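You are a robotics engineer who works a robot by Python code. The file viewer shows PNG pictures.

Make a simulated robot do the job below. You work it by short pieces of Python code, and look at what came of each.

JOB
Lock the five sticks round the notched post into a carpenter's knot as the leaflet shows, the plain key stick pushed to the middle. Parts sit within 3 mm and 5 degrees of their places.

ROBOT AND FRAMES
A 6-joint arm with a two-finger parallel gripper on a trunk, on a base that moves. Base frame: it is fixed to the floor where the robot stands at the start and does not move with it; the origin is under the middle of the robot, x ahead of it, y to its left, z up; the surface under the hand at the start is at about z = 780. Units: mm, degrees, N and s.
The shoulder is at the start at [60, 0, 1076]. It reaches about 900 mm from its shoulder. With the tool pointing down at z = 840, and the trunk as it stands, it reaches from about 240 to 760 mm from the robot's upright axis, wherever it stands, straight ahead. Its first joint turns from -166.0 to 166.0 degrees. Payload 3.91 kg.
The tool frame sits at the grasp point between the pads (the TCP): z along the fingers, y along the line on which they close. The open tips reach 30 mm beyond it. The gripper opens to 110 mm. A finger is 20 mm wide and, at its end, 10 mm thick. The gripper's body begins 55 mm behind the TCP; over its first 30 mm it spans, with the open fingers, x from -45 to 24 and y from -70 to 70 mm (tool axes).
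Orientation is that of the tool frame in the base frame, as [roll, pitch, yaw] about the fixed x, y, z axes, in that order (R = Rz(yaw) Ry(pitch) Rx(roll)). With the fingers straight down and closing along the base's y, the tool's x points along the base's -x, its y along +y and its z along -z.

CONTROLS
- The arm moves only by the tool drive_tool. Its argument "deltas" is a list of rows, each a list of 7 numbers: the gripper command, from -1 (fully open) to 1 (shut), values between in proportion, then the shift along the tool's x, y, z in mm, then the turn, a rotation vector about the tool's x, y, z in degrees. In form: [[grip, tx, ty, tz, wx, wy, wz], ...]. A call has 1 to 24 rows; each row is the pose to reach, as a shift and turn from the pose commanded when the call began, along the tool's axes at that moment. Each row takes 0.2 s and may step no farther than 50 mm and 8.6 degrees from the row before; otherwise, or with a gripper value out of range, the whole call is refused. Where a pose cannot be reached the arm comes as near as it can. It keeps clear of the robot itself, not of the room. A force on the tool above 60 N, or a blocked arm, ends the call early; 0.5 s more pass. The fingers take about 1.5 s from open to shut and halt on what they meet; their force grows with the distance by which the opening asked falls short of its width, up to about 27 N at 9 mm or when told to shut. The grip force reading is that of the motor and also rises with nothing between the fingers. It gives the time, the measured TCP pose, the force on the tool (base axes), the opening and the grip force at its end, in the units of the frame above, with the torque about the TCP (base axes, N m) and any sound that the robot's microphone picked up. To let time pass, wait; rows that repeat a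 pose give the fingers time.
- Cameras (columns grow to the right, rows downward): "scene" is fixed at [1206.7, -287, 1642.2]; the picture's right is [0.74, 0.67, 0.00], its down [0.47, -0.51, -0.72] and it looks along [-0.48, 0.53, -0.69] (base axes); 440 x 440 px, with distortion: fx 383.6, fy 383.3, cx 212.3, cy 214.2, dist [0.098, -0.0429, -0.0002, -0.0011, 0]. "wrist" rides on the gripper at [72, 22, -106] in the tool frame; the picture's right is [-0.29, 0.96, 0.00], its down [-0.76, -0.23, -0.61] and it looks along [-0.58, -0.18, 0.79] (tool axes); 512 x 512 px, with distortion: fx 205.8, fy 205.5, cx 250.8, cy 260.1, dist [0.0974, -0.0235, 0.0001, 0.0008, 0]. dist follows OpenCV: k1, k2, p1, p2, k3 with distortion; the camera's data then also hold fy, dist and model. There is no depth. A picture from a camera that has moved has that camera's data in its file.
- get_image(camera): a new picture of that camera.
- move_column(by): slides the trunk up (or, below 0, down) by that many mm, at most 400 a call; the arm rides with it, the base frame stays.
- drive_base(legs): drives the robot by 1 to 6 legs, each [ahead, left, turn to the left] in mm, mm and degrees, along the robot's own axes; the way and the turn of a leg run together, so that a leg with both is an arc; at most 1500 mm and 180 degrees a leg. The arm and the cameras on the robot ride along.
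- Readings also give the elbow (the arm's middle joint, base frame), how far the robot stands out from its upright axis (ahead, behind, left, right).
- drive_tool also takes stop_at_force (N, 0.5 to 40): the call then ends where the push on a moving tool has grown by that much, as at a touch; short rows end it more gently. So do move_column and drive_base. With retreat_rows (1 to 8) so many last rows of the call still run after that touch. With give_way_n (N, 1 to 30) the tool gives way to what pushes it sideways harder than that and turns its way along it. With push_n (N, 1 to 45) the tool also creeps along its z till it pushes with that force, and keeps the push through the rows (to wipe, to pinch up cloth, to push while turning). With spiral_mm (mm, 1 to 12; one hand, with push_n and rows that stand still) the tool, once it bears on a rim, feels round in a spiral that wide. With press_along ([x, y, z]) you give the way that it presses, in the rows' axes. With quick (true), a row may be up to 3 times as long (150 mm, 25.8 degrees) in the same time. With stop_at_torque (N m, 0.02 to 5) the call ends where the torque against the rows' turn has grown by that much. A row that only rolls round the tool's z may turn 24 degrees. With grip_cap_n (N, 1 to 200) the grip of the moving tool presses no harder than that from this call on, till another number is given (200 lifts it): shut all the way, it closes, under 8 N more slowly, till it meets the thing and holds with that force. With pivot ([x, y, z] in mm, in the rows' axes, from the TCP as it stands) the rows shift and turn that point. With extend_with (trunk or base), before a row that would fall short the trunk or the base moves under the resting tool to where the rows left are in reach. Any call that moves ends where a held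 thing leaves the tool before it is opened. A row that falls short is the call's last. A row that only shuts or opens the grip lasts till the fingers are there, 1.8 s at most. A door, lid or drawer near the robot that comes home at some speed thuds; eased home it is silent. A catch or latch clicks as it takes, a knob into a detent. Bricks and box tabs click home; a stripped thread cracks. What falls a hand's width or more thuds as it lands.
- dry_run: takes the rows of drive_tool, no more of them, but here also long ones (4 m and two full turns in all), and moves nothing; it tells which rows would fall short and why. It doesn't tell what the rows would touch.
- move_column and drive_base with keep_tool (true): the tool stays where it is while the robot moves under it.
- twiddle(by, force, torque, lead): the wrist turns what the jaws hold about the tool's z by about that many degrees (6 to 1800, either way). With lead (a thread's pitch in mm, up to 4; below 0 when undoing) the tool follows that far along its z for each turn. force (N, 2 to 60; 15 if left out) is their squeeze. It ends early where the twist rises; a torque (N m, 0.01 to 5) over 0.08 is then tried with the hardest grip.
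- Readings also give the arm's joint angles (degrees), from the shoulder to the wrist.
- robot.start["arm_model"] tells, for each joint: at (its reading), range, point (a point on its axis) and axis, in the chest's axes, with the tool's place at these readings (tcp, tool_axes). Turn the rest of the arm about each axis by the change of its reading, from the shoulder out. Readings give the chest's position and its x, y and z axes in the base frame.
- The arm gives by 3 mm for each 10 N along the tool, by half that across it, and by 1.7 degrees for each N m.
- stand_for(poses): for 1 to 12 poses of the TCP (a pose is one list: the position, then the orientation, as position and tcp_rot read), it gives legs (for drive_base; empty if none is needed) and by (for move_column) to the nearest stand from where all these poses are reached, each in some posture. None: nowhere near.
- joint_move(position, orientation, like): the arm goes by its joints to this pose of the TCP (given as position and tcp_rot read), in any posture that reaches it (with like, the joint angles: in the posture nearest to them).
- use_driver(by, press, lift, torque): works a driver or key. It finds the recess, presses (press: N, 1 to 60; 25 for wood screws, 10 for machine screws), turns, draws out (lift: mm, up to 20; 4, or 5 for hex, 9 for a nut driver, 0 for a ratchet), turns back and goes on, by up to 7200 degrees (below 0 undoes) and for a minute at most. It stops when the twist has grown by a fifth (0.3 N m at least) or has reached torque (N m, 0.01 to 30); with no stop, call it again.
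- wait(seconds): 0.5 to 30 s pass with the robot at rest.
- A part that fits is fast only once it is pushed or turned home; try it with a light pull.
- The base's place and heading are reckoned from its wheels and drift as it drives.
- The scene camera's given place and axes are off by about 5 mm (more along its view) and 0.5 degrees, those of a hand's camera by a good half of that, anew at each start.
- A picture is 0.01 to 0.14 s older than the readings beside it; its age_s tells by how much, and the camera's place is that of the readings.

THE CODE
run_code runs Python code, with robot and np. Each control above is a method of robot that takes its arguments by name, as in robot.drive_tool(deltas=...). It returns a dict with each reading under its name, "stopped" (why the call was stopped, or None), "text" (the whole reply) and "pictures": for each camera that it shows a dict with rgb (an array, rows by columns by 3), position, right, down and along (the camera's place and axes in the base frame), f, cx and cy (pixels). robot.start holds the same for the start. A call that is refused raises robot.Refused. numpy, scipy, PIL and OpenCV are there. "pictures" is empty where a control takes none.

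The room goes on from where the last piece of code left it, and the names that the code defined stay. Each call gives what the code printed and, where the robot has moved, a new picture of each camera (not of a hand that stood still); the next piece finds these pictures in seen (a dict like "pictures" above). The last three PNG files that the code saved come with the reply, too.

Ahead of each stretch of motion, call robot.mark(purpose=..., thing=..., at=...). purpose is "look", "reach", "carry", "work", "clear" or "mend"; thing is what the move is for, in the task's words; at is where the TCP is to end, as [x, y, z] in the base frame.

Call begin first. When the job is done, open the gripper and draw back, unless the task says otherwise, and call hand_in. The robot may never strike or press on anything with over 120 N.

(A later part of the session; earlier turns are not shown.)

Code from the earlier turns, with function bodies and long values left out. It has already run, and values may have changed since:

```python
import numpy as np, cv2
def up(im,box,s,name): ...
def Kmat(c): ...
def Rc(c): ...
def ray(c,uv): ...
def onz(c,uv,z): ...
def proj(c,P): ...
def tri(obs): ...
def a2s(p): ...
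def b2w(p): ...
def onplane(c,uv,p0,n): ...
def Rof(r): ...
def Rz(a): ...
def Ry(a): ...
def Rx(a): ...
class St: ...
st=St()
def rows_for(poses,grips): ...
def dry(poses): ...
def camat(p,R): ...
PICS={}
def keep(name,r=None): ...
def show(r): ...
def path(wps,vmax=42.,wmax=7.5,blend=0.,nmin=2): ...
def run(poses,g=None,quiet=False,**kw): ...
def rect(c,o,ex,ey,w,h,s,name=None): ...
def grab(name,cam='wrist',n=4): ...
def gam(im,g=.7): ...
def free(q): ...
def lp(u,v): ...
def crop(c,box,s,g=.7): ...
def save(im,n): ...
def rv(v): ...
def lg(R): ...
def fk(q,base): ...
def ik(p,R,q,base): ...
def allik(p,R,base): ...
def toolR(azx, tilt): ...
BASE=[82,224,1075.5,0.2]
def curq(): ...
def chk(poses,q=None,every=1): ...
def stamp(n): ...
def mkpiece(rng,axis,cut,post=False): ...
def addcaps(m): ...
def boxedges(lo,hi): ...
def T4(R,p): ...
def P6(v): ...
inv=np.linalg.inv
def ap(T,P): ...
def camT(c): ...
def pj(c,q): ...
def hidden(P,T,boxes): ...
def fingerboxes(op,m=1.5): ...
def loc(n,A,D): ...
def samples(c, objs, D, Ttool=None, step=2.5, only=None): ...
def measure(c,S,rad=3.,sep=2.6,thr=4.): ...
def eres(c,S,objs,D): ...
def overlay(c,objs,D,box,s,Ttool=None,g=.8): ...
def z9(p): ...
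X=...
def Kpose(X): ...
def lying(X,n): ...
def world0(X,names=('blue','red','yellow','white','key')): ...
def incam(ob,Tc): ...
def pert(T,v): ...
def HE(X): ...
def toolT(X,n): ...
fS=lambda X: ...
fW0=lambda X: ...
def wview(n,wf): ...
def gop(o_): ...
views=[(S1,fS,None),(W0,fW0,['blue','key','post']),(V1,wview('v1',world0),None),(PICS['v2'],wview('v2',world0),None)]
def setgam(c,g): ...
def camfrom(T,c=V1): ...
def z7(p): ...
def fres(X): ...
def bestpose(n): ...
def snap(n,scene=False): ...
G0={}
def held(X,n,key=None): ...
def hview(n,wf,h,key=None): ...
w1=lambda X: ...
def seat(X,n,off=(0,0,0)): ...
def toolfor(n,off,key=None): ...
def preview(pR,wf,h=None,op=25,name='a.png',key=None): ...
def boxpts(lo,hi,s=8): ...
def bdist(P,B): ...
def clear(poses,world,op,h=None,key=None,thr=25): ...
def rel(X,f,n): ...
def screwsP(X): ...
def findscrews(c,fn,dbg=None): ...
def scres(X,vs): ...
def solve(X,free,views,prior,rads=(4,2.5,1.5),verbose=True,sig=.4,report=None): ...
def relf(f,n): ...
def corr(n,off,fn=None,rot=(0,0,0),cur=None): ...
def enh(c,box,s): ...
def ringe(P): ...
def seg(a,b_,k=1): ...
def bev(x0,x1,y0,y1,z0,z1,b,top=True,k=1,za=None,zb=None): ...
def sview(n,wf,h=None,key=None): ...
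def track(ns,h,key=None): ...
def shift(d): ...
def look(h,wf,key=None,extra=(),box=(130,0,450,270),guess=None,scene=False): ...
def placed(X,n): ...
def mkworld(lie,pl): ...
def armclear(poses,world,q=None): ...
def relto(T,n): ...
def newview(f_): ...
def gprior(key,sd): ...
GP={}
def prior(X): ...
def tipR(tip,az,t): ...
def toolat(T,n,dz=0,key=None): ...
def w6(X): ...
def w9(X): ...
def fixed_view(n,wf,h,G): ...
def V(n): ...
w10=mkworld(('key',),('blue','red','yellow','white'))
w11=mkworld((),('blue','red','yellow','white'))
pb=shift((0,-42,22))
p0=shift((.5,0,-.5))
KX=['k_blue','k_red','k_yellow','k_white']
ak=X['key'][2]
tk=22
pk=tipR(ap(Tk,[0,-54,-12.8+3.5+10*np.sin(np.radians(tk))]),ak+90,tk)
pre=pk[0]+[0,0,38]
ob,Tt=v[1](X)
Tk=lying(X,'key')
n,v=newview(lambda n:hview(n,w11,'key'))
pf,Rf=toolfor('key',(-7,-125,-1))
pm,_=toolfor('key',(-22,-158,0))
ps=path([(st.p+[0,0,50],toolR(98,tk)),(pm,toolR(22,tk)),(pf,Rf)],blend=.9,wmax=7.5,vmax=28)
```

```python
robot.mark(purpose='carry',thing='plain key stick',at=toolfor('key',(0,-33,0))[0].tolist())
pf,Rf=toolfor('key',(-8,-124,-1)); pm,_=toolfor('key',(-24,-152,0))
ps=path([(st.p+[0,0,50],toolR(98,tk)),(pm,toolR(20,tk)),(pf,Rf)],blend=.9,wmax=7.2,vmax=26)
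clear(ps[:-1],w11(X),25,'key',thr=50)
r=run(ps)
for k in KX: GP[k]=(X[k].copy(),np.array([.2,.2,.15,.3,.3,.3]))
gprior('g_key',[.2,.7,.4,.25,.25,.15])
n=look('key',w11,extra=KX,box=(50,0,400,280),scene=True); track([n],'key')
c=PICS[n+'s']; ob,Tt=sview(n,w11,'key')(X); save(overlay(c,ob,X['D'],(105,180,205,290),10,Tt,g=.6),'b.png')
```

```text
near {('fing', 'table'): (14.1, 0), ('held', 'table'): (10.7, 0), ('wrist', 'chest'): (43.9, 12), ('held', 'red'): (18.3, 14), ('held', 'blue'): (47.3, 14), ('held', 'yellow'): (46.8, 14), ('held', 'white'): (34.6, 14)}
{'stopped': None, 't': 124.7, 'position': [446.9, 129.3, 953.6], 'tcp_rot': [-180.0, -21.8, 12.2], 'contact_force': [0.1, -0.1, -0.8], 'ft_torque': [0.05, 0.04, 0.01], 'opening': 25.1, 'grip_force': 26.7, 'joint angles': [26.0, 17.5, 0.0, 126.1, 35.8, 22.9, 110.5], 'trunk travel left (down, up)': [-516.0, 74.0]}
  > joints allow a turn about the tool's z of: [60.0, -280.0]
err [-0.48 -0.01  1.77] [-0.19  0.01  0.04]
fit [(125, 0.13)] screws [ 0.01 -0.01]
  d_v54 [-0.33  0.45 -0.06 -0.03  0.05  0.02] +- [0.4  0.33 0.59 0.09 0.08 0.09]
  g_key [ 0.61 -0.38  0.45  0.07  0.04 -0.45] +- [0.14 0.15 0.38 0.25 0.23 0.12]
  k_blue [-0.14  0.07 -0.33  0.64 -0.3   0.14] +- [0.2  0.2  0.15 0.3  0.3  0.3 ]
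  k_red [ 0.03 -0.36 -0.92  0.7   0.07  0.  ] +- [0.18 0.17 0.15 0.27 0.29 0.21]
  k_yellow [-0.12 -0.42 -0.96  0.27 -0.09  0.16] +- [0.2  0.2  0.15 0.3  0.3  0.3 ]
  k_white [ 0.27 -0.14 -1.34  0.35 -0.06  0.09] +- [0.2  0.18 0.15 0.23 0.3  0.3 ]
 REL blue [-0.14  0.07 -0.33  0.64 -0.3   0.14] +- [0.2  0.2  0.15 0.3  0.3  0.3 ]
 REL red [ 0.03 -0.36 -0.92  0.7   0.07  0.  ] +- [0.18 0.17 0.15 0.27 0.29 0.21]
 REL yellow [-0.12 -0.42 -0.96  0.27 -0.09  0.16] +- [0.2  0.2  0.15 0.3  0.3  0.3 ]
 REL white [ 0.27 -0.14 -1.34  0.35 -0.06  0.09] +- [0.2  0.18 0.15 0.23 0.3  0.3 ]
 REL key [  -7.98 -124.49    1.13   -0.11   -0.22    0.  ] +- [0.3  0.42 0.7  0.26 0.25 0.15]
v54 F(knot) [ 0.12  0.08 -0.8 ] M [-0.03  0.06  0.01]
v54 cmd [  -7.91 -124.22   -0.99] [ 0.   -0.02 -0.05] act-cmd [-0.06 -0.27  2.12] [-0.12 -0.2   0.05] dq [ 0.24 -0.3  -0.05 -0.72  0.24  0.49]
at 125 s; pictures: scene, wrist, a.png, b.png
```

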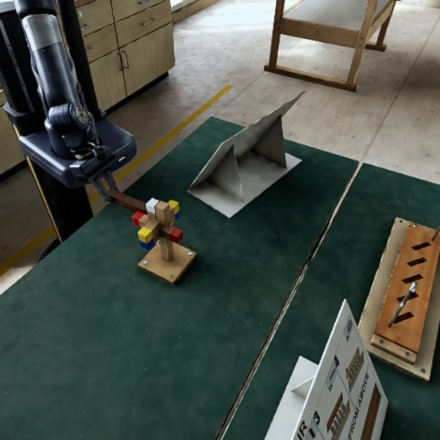

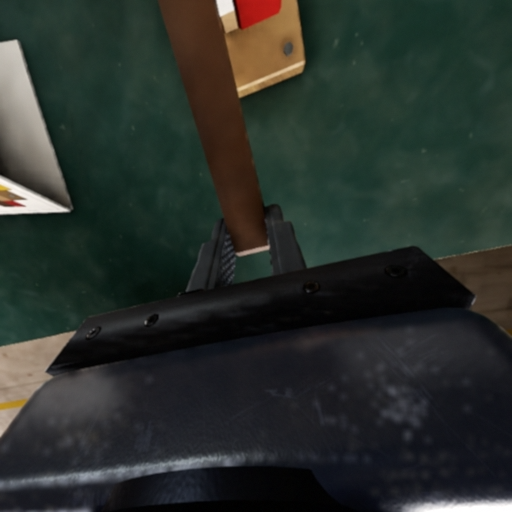

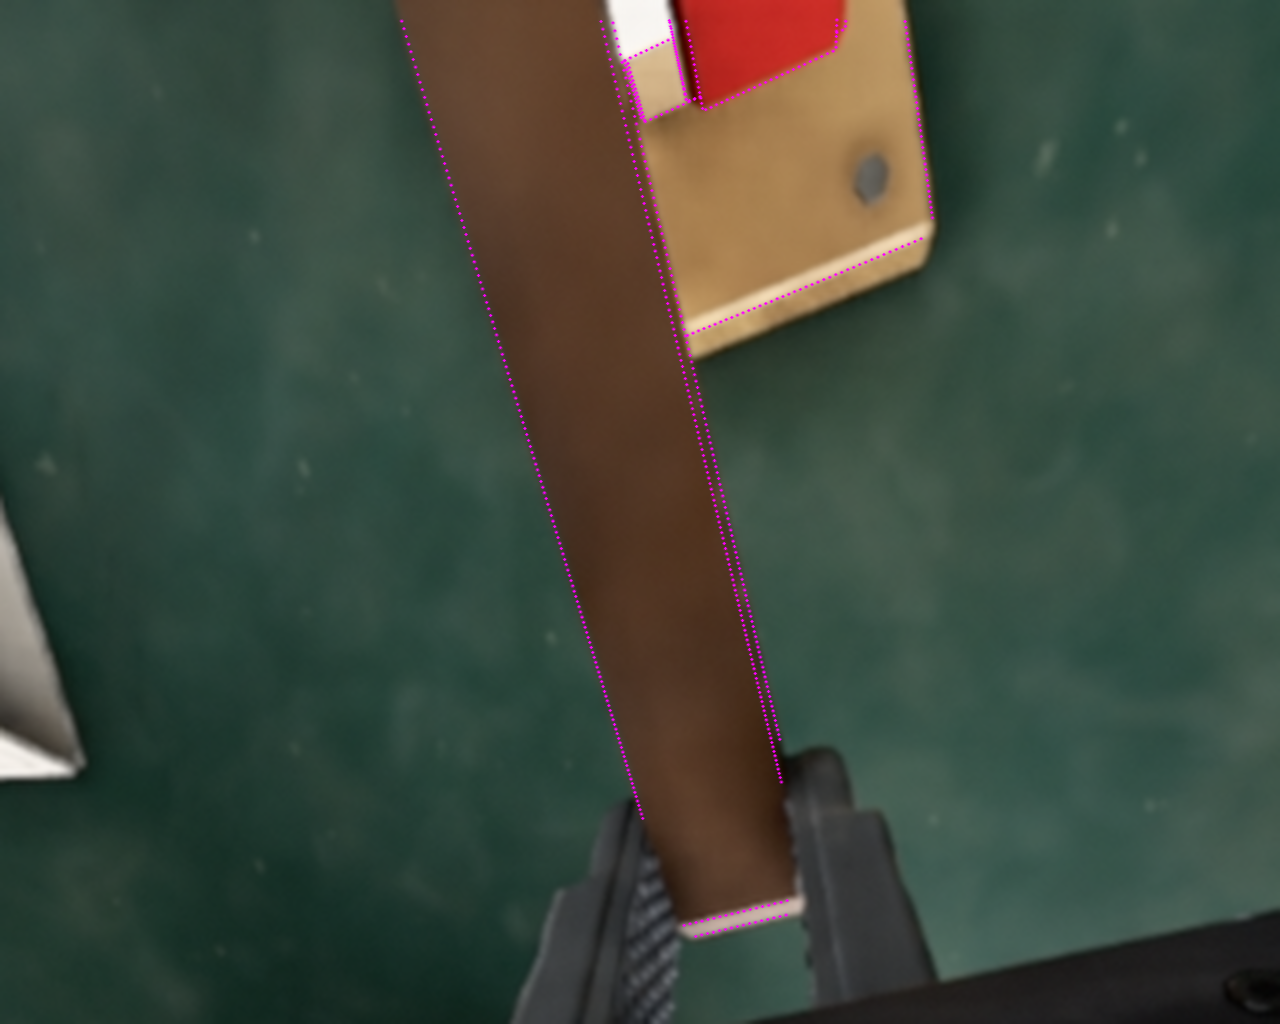

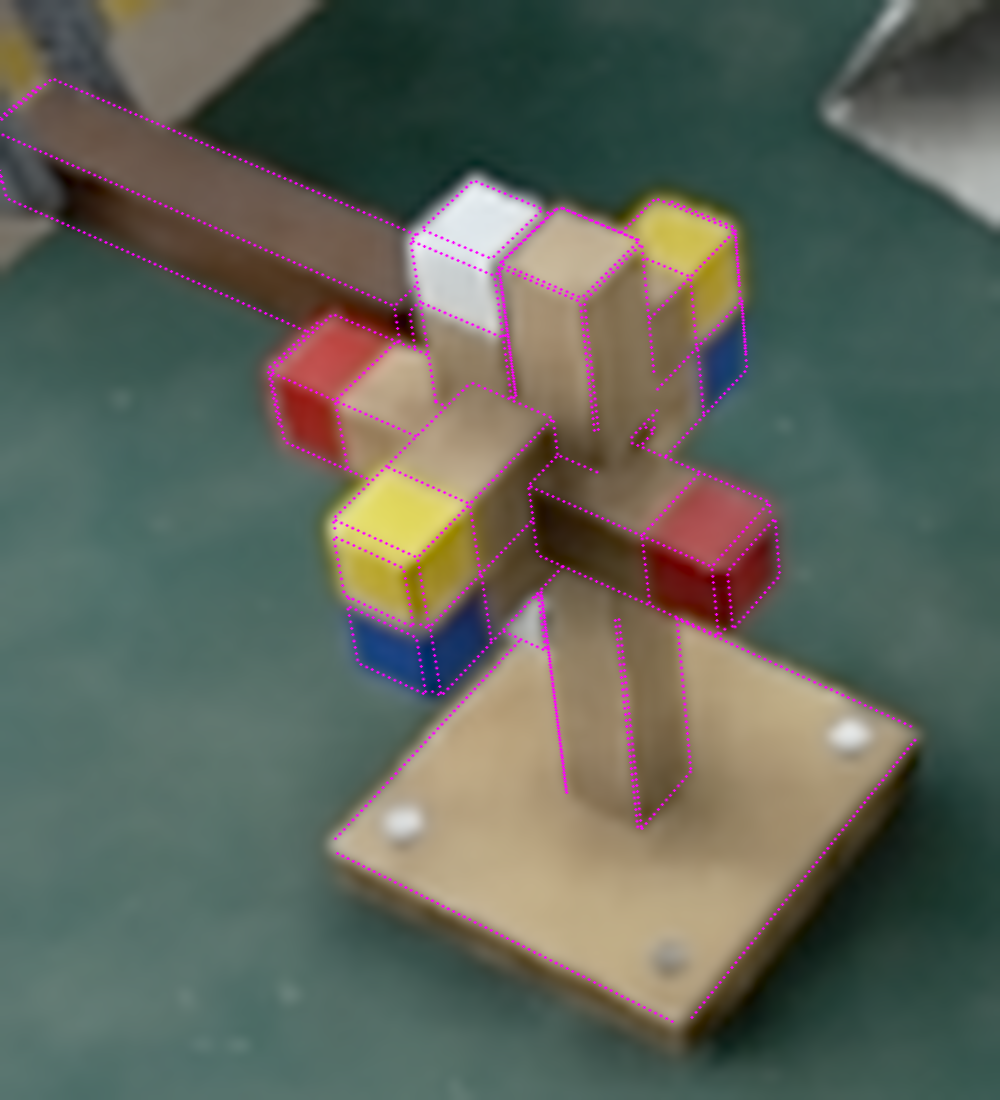

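```python
gprior('g_key',[.15,.3,.4,.25,.25,.12])
r=run(path([shift((7.2,24.5,-1.7))],vmax=9),stop_at_force=5)
n=look('key',w11,extra=KX,box=(50,0,400,280)); track([n],'key')
```

```text
{'stopped': None, 't': 126.2, 'position': [471.7, 126.8, 951.5], 'tcp_rot': [-180.0, -21.8, 12.2], 'contact_force': [0.6, 0.4, -0.9], 'ft_torque': [0.02, 0.01, 0.0], 'opening': 25.1, 'grip_force': 26.6, 'joint angles': [24.4, 20.5, 0.0, 122.3, 34.1, 23.1, 113.7], 'trunk travel left (down, up)': [-516.0, 74.0]}
  > joints allow a turn about the tool's z of: [60.0, -280.0]
err [-1.13 -0.47  1.37] [-0.19  0.01  0.04]
fit [(188, 0.1)] screws [ 0.06 -0.12]
  d_v55 [-0.7   0.35  0.22 -0.07 -0.06  0.04] +- [0.26 0.3  0.43 0.08 0.07 0.09]
  g_key [ 0.61 -0.39  0.45  0.08  0.04 -0.45] +- [0.13 0.14 0.37 0.25 0.24 0.11]
  k_blue [-0.14  0.13 -0.3   0.65 -0.22  0.04] +- [0.2  0.18 0.15 0.3  0.27 0.25]
  k_red [ 0.1  -0.19 -0.9   0.71  0.14  0.05] +- [0.18 0.17 0.15 0.21 0.27 0.19]
  k_yellow [-0.12 -0.42 -0.96  0.27 -0.09  0.16] +- [0.2  0.2  0.15 0.3  0.3  0.3 ]
  k_white [ 0.27 -0.19 -1.36  0.24 -0.06  0.1 ] +- [0.2  0.2  0.15 0.3  0.3  0.3 ]
 REL blue [-0.14  0.13 -0.3   0.65 -0.22  0.04] +- [0.2  0.18 0.15 0.3  0.27 0.25]
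 REL red [ 0.1  -0.19 -0.9   0.71  0.14  0.05] +- [0.18 0.17 0.15 0.21 0.27 0.19]
 REL yellow [-0.12 -0.42 -0.96  0.27 -0.09  0.16] +- [0.2  0.2  0.15 0.3  0.3  0.3 ]
 REL white [ 0.27 -0.19 -1.36  0.24 -0.06  0.1 ] +- [0.2  0.2  0.15 0.3  0.3  0.3 ]
 REL key [  -0.64 -101.66   -0.94   -0.04   -0.25    0.05] +- [0.26 0.29 0.55 0.26 0.26 0.14]
v55 F(knot) [-0.27  0.67 -0.9 ] M [-0.01  0.02  0.  ]
v55 cmd [ -0.71 -99.73  -2.68] [ 0.01 -0.01 -0.05] act-cmd [ 0.07 -1.93  1.75] [-0.05 -0.23  0.1 ] dq [ 0.51 -0.35  0.23 -0.33  0.24 -0.2 ]
at 126 s; pictures: scene, wrist, a.png
```

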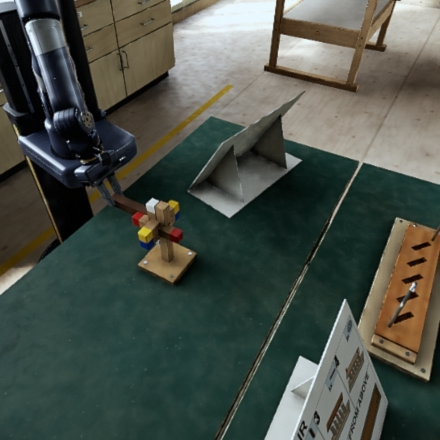

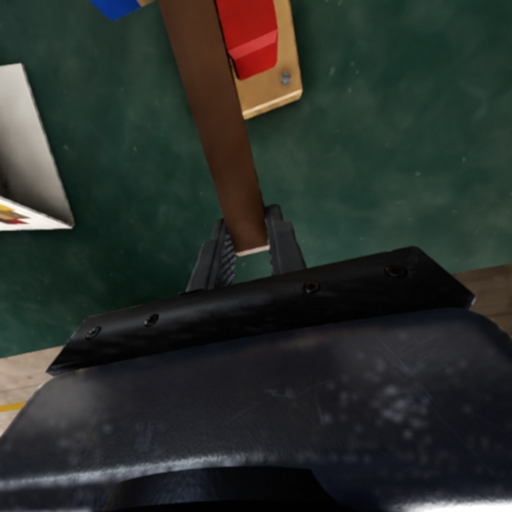

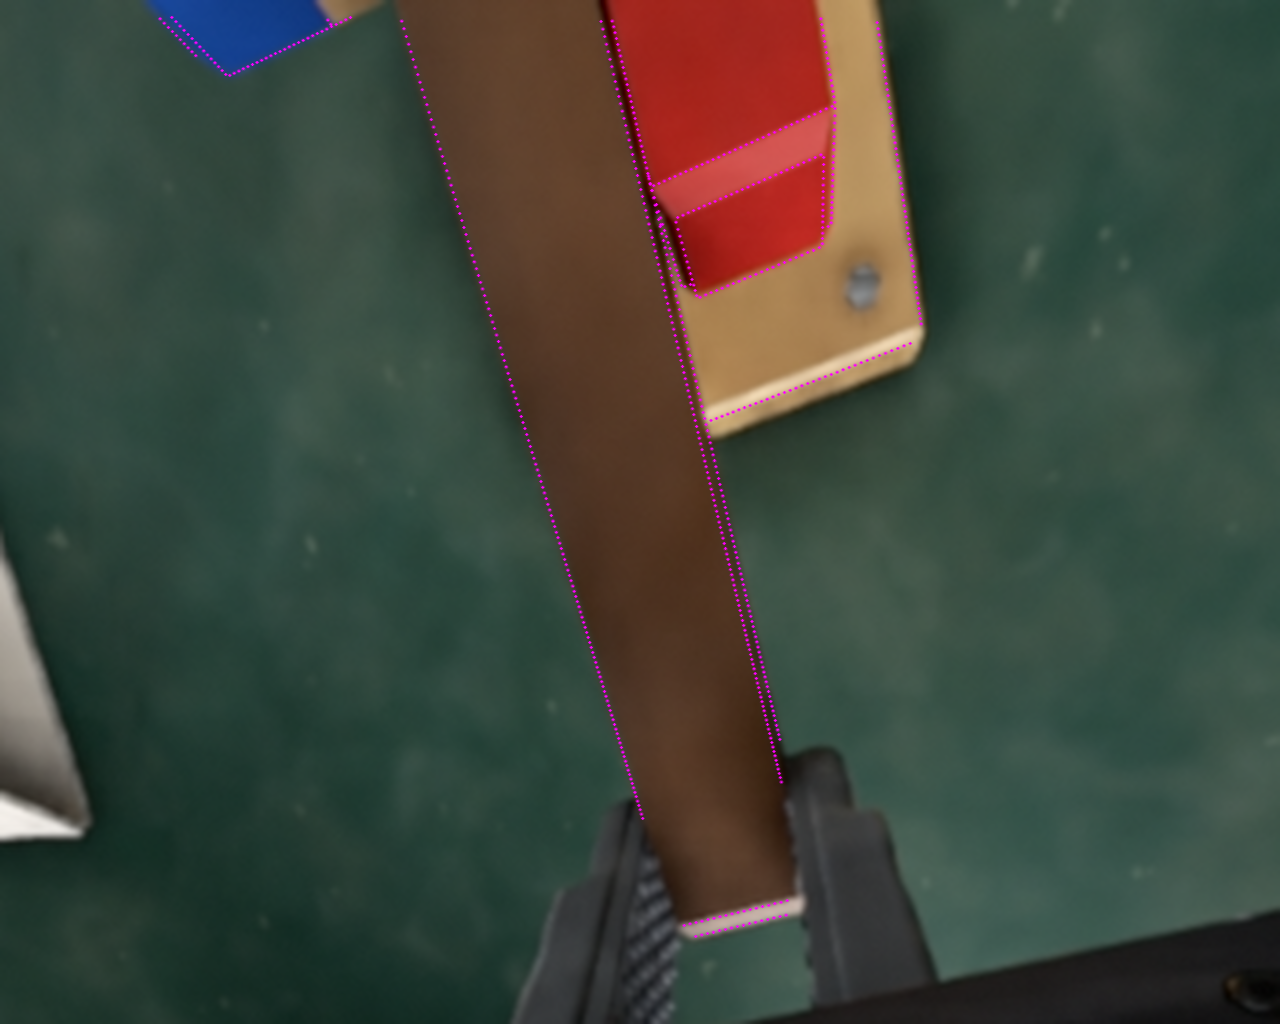

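```python
ys=[2.5,6,10,14,18,22,26,30,34,37.5,40]
r=run([shift((min(.45,y*.04),y,.55*min(1,y/30))) for y in ys],stop_at_force=8)
for k in KX: GP[k]=(X[k].copy(),np.array([.3,.3,.3,.4,.4,.4]))
n=look('key',w11,extra=KX,box=(50,0,400,280)); track([n],'key')
```

```text
{'stopped': None, 't': 128.7, 'position': [511.5, 135.2, 951.3], 'tcp_rot': [-179.9, -21.8, 12.2], 'contact_force': [-0.4, 0.5, 0.0], 'ft_torque': [0.05, -0.02, 0.04], 'opening': 25.1, 'grip_force': 26.2, 'joint angles': [20.1, 24.3, 0.0, 116.3, 29.8, 23.5, 122.2], 'trunk travel left (down, up)': [-516.0, 74.0]}
  > joints allow a turn about the tool's z of: [50.0, -290.0]
err [-0.58  0.2   0.62] [-0.1   0.03  0.07]
fit [(426, 0.09)] screws []
  d_v56 [-0.51 -0.45 -0.51 -0.06 -0.03  0.05] +- [0.18 0.24 0.28 0.08 0.09 0.09]
  g_key [ 0.47 -0.39  0.68  0.13 -0.02 -0.39] +- [0.13 0.14 0.36 0.24 0.25 0.11]
  k_blue [-0.05 -0.27 -0.59  0.59  0.05 -0.44] +- [0.16 0.18 0.22 0.27 0.31 0.18]
  k_red [ 0.01 -0.16 -0.75  0.69  0.11 -0.32] +- [0.18 0.2  0.24 0.29 0.34 0.15]
  k_yellow [-0.03 -0.15 -0.81  0.26 -0.04  0.04] +- [0.18 0.21 0.24 0.16 0.2  0.17]
  k_white [ 0.17  0.03 -1.24 -0.05  0.52  0.02] +- [0.17 0.21 0.24 0.36 0.24 0.36]
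 REL blue [-0.05 -0.27 -0.59  0.59  0.05 -0.44] +- [0.16 0.18 0.22 0.27 0.31 0.18]
 REL red [ 0.01 -0.16 -0.75  0.69  0.11 -0.32] +- [0.18 0.2  0.24 0.29 0.34 0.15]
 REL yellow [-0.03 -0.15 -0.81  0.26 -0.04  0.04] +- [0.18 0.21 0.24 0.16 0.2  0.17]
 REL white [ 0.17  0.03 -1.24 -0.05  0.52  0.02] +- [0.17 0.21 0.24 0.36 0.24 0.36]
 REL key [ -0.37 -61.28  -1.23   0.05  -0.22   0.1 ] +- [0.21 0.22 0.42 0.26 0.26 0.14]
v56 F(knot) [-0.57 -0.29  0.  ] M [0.03 0.04 0.04]
v56 cmd [ -0.4  -59.73  -1.9 ] [ 0.06 -0.08  0.01] act-cmd [ 0.03 -1.54  0.67] [-0.02 -0.15  0.09] dq [ 0.38 -0.17  0.23  0.16 -0.01 -0.47]
at 129 s; pictures: scene, wrist, a.png
```

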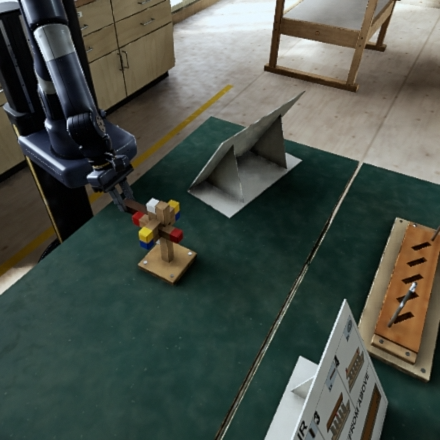

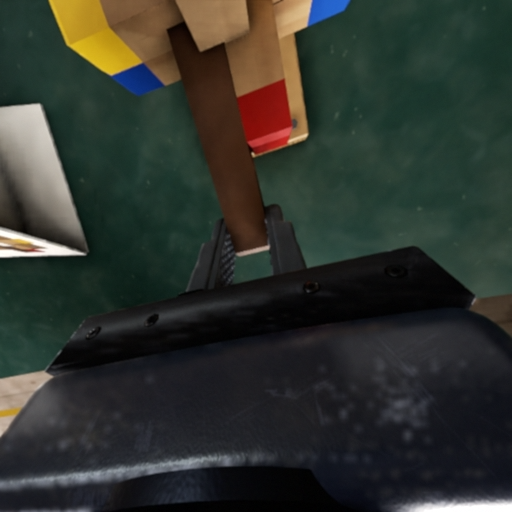

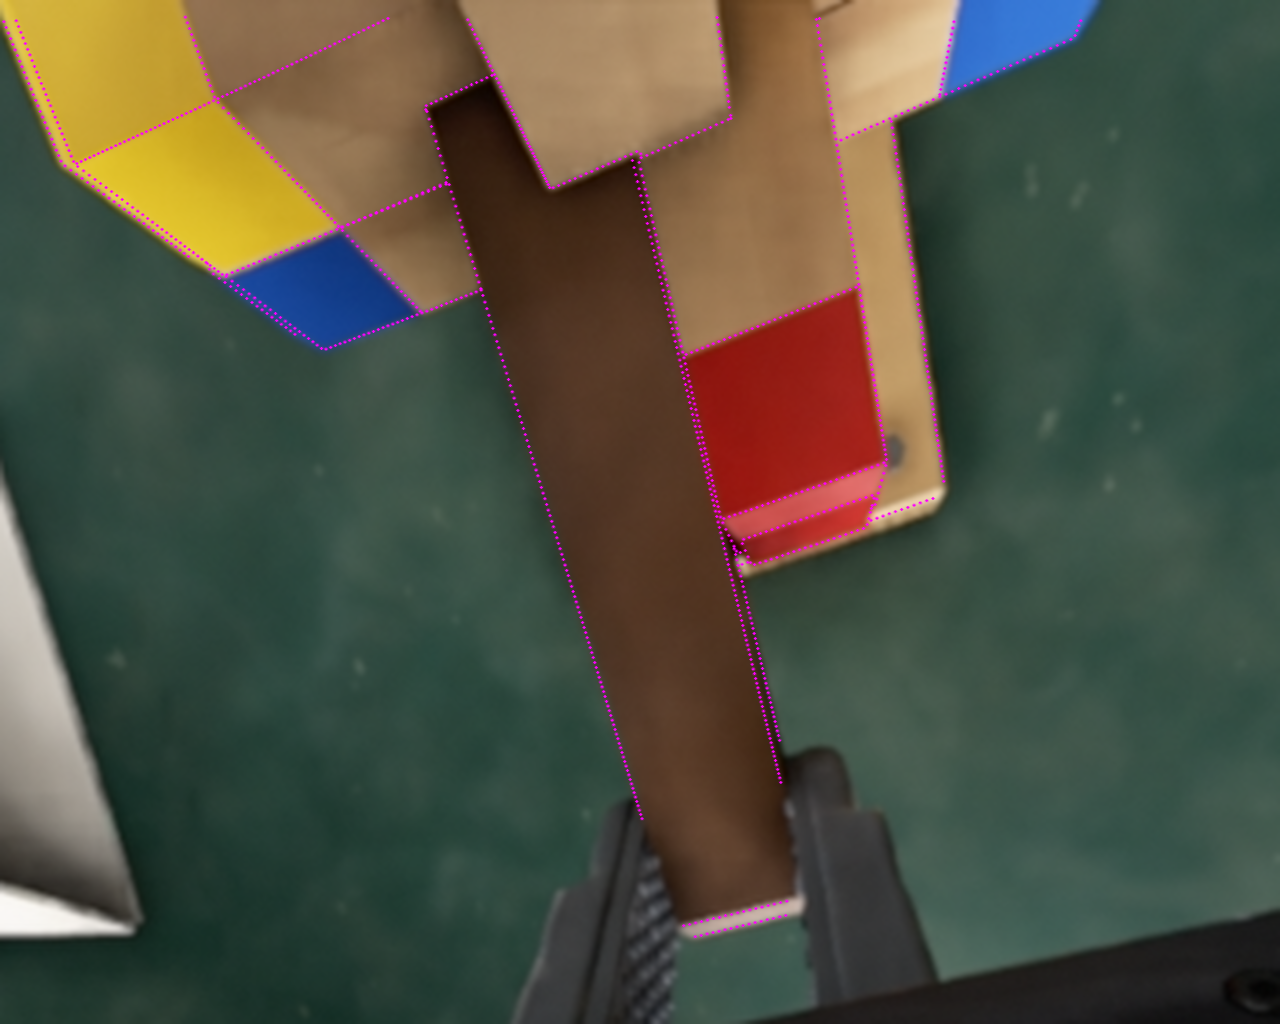

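```python
print(ap(inv(held(X,'key')),[[10,0,30],[-10,0,30]]))
r=run([shift((.1,y,.2)) for y in(3,7.5,12,16.5,21,25,27.7,29)],stop_at_force=10)
for k in KX: GP[k]=(X[k].copy(),np.array([.3,.3,.3,.4,.4,.4]))
n=look('key',w11,extra=KX,box=(50,0,400,280)); track([n],'key')
```

```text
[[  0.14 -44.42  -2.1 ]
 [  0.22 -62.99  -9.53]]
{'stopped': None, 't': 130.7, 'position': [540.4, 140.1, 950.8], 'tcp_rot': [-179.7, -21.9, 12.3], 'contact_force': [-0.2, -0.3, -1.2], 'ft_torque': [0.02, 0.01, 0.01], 'opening': 25.1, 'grip_force': 27.2, 'joint angles': [17.6, 27.1, 0.0, 111.7, 27.0, 24.4, 127.4], 'trunk travel left (down, up)': [-516.0, 74.0]}
  > joints allow a turn about the tool's z of: [40.0, -300.0]
err [-0.09 -0.73 -0.08] [ 0.1  -0.03  0.25]
fit [(616, 0.08)] screws []
  d_v57 [-0.59 -0.13 -0.37 -0.07 -0.01 -0.04] +- [0.16 0.21 0.23 0.09 0.09 0.09]
  g_key [ 0.53 -0.41  0.58  0.08  0.   -0.44] +- [0.14 0.14 0.37 0.25 0.25 0.12]
  k_blue [-0.04 -0.1  -0.35 -0.29 -0.02 -0.26] +- [0.17 0.17 0.24 0.16 0.33 0.15]
  k_red [ 0.18 -0.19 -0.73  0.69  0.15  0.26] +- [0.17 0.18 0.27 0.34 0.38 0.14]
  k_yellow [-0.08 -0.12 -1.02  0.57 -0.05 -0.15] +- [0.15 0.16 0.19 0.14 0.18 0.12]
  k_white [ 0.08 -0.01 -1.17  0.22  1.46  0.11] +- [0.16 0.16 0.21 0.12 0.12 0.17]
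 REL blue [-0.04 -0.1  -0.35 -0.29 -0.02 -0.26] +- [0.17 0.17 0.24 0.16 0.33 0.15]
 REL red [ 0.18 -0.19 -0.73  0.69  0.15  0.26] +- [0.17 0.18 0.27 0.34 0.38 0.14]
 REL yellow [-0.08 -0.12 -1.02  0.57 -0.05 -0.15] +- [0.15 0.16 0.19 0.14 0.18 0.12]
 REL white [ 0.08 -0.01 -1.17  0.22  1.46  0.11] +- [0.16 0.16 0.21 0.12 0.12 0.17]
 REL key [ -0.3  -31.75  -1.45   0.07  -0.04   0.09] +- [0.2  0.21 0.42 0.26 0.26 0.15]
v57 F(knot) [ 0.25 -0.26 -1.2 ] M [-0.01  0.02  0.01]
v57 cmd [ -0.24 -30.74  -1.8 ] [ 0.01 -0.05 -0.04] act-cmd [-0.06 -1.01  0.35] [0.06 0.02 0.13] dq [ 0.41 -0.08  0.23  0.68  0.   -1.01]
at 131 s; pictures: scene, wrist, a.png
```

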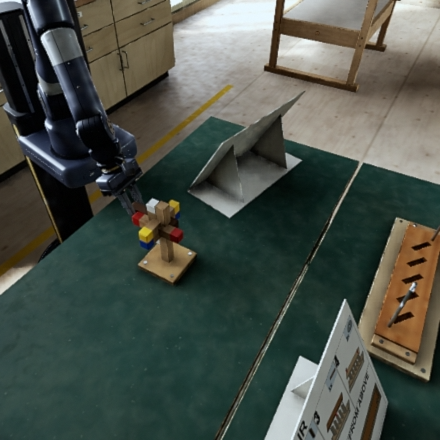

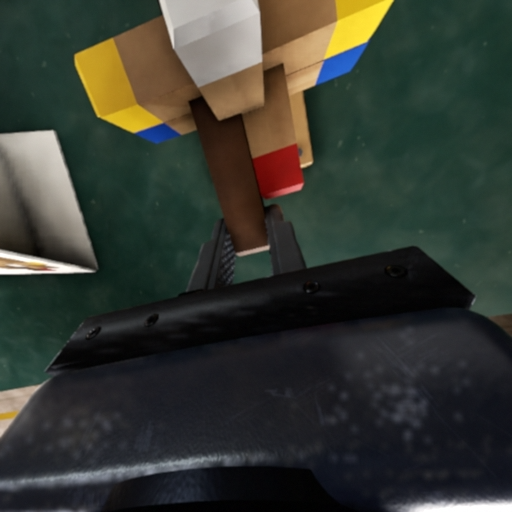

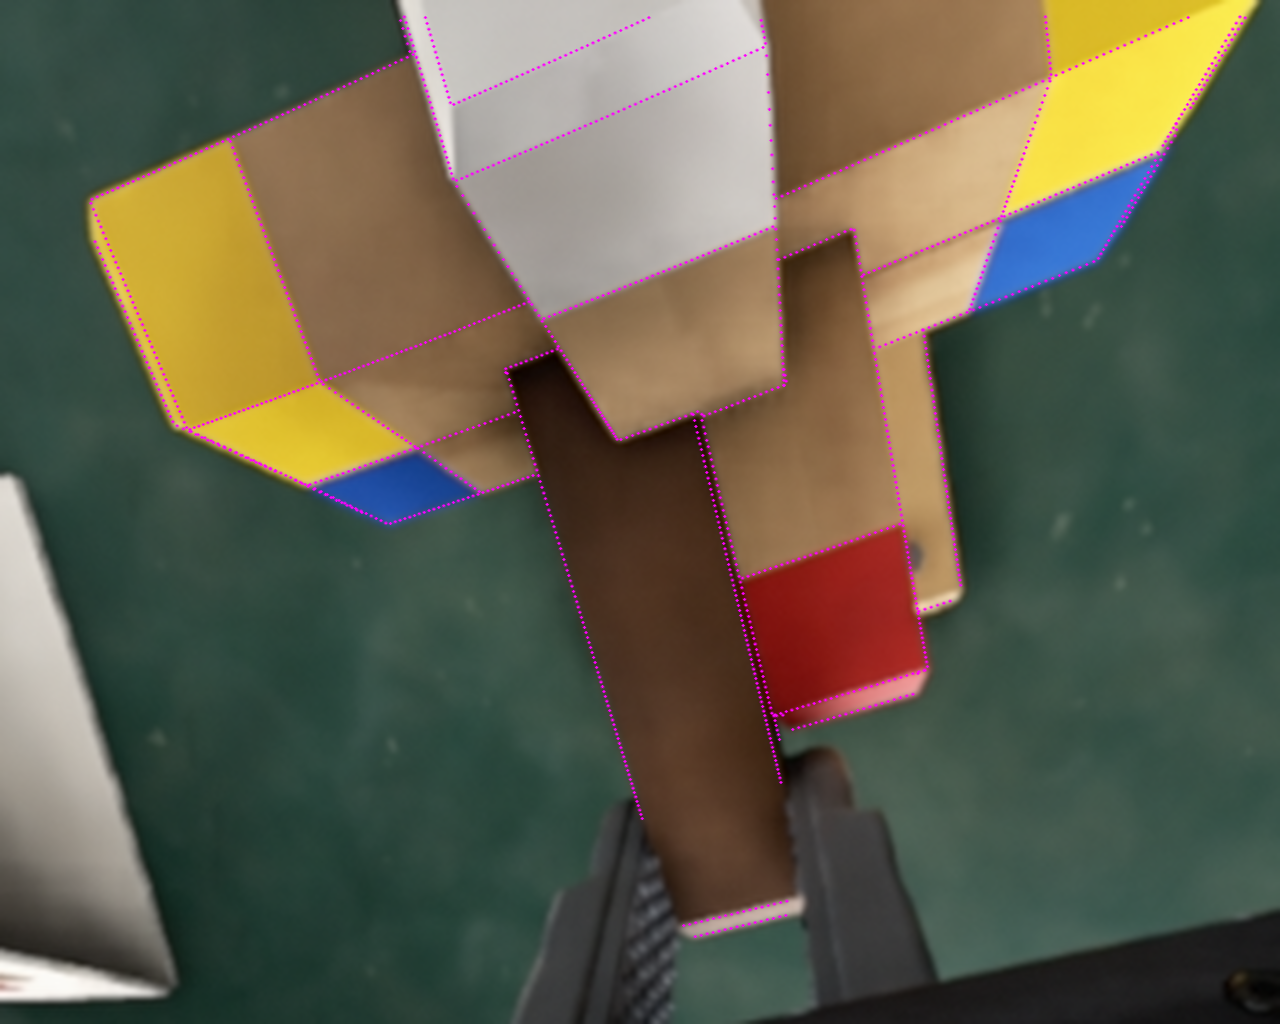

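```python
X['k_key']=np.array([-.2,-31.75,-.5,0,0,0.]); GP.pop('g_key')
def w12(X):
    w=w11(X); w['key']=seat(X,'key',(0,KOFF[0],0))@P6(X['k_key']); return w
KOFF=[-31.75]; X['k_key'][1]=0
robot.mark(purpose='work',thing='plain key stick',at=shift((-1,4.2,0))[0].tolist())
p0=(st.p,st.R); a=shift((0,-12,0)); b_=shift((-.5,-27,0)); c_=shift((-1,-34,0))
r=run([p0,a,b_,c_,c_],g=[gop(42)]*4+[1])
GP['k_key']=(X['k_key'].copy(),np.array([.3,3,.3,.5,.5,.5]))
KX=['k_blue','k_red','k_yellow','k_white','k_key']
n=look(None,w12,extra=KX,box=(50,0,400,280))
print('corner',ap(inv(Kpose(X))@toolT(X,n),[10,0,30]))
```

```text
{'stopped': None, 't': 133.1, 'position': [506.4, 135.1, 952.3], 'tcp_rot': [-179.8, -21.9, 12.3], 'contact_force': [-0.9, -0.4, 0.4], 'ft_torque': [-0.01, -0.02, 0.03], 'opening': 0.3, 'grip_force': 21.0, 'joint angles': [20.4, 23.7, 0.0, 117.2, 30.6, 23.5, 121.1], 'trunk travel left (down, up)': [-516.0, 74.0]}
  > joints allow a turn about the tool's z of: [50.0, -290.0]
err [-0.6   0.24  1.42] [ 0.01 -0.05  0.21]
fit [(357, 0.09)] screws []
  d_v58 [ 0.03 -0.12  0.03 -0.01  0.08 -0.05] +- [0.19 0.23 0.3  0.08 0.09 0.09]
  k_blue [-0.11  0.08 -0.48  0.64 -0.   -0.3 ] +- [0.15 0.2  0.24 0.38 0.32 0.19]
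  k_red [ 0.09 -0.23 -0.72  0.82  0.13 -0.  ] +- [0.18 0.22 0.24 0.32 0.34 0.15]
  k_yellow [-0.23 -0.28 -0.89  1.05 -0.07  0.16] +- [0.17 0.23 0.25 0.2  0.23 0.22]
  k_white [ 0.26 -0.08 -1.23  0.05  0.36  0.06] +- [0.17 0.26 0.3  0.38 0.27 0.38]
  k_key [-0.1  -0.27 -0.52  0.03  0.04  0.1 ] +- [0.18 0.36 0.29 0.48 0.47 0.46]
 REL blue [-0.11  0.08 -0.48  0.64 -0.   -0.3 ] +- [0.15 0.2  0.24 0.38 0.32 0.19]
 REL red [ 0.09 -0.23 -0.72  0.82  0.13 -0.  ] +- [0.18 0.22 0.24 0.32 0.34 0.15]
 REL yellow [-0.23 -0.28 -0.89  1.05 -0.07  0.16] +- [0.17 0.23 0.25 0.2  0.23 0.22]
 REL white [ 0.26 -0.08 -1.23  0.05  0.36  0.06] +- [0.17 0.26 0.3  0.38 0.27 0.38]
 REL key [ -0.1  -32.02  -0.52   0.03   0.04   0.1 ] +- [0.18 0.36 0.29 0.48 0.47 0.46]
v58 F(knot) [ 0.21 -0.96  0.4 ] M [ 0.02 -0.01  0.03]
corner [ -14.71 -110.05   -2.33]
at 133 s; pictures: scene, wrist, a.png
```

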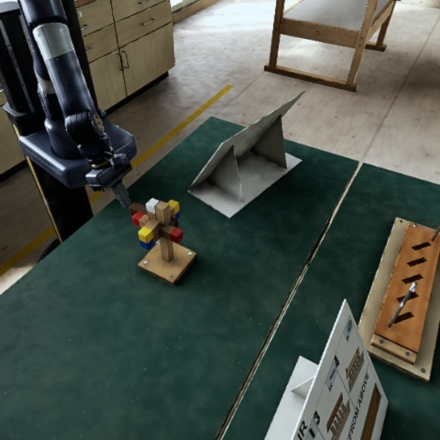

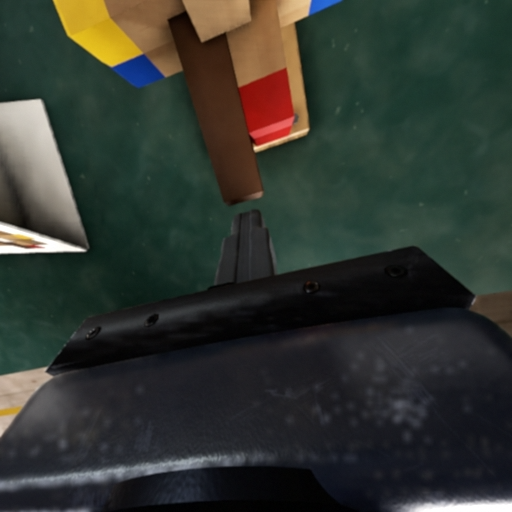

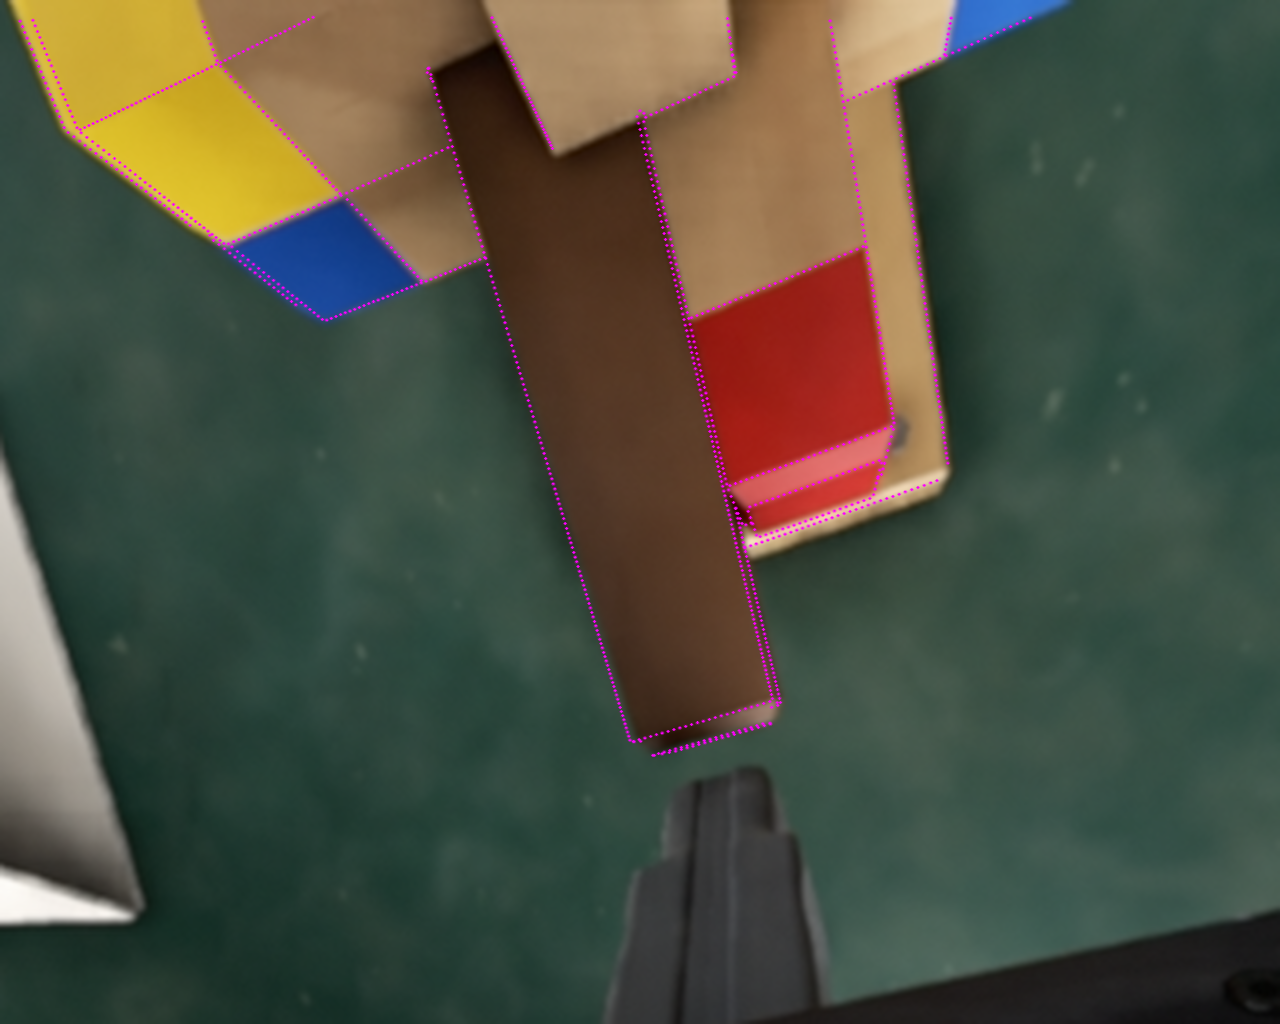

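```python
r=run([shift((0,y,0)) for y in(3.5,7,11.5,16,20.5,25,29.5,33,35.5,36.8,37.5)],stop_at_force=12)
KOFF[0]=-1.; X['k_key'][1]=0
for k in KX: GP[k]=(X[k].copy(),np.array([.3,3 if k=='k_key' else .3,.3,.5,.5,.5]))
n=look(None,w12,extra=KX,box=(50,0,400,280))
print('corner',ap(inv(Kpose(X))@toolT(X,n),[10,0,30]))
save(crop(PICS[n],(190,130,330,250),8,.55),'b.png')
```

```text
{'stopped': None, 't': 135.5, 'position': [542.3, 143.0, 952.7], 'tcp_rot': [-179.8, -21.8, 12.3], 'contact_force': [-1.1, -0.4, -0.6], 'ft_torque': [-0.02, 0.0, -0.05], 'opening': 0.3, 'grip_force': 21.2, 'joint angles': [17.1, 27.2, 0.0, 111.3, 26.4, 24.5, 128.4], 'trunk travel left (down, up)': [-516.0, 74.0]}
  > joints allow a turn about the tool's z of: [40.0, -300.0]
err [-1.41  0.48  1.82] [-0.01  0.05  0.21]
fit [(573, 0.11)] screws []
  d_v59 [-0.45 -0.25 -1.5  -0.01  0.05  0.06] +- [0.16 0.2  0.23 0.09 0.09 0.09]
  k_blue [-0.02  0.1  -0.27  0.92  0.01 -0.22] +- [0.16 0.17 0.25 0.42 0.39 0.16]
  k_red [ 0.16 -0.11 -0.7   0.93  0.18 -0.58] +- [0.17 0.18 0.27 0.39 0.46 0.14]
  k_yellow [-0.18 -0.51 -1.04  0.48  0.36 -0.21] +- [0.14 0.16 0.2  0.16 0.25 0.14]
  k_white [ 0.39  0.11 -1.11  0.14  0.13 -0.21] +- [0.15 0.18 0.21 0.16 0.12 0.2 ]
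  k_key [-0.49 -0.52 -0.41 -0.09 -0.13 -0.4 ] +- [0.2  1.5  0.29 0.48 0.48 0.4 ]
 REL blue [-0.02  0.1  -0.27  0.92  0.01 -0.22] +- [0.16 0.17 0.25 0.42 0.39 0.16]
 REL red [ 0.16 -0.11 -0.7   0.93  0.18 -0.58] +- [0.17 0.18 0.27 0.39 0.46 0.14]
 REL yellow [-0.18 -0.51 -1.04  0.48  0.36 -0.21] +- [0.14 0.16 0.2  0.16 0.25 0.14]
 REL white [ 0.39  0.11 -1.11  0.14  0.13 -0.21] +- [0.15 0.18 0.21 0.16 0.12 0.2 ]
 REL key [-0.49 -1.52 -0.41 -0.09 -0.13 -0.4 ] +- [0.2  1.5  0.29 0.48 0.48 0.4 ]
v59 F(knot) [ 0.17 -1.16 -0.6 ] M [-0.   -0.02 -0.05]
corner [-14.26 -73.41  -3.21]
at 135 s; pictures: scene, wrist, a.png, b.png
```

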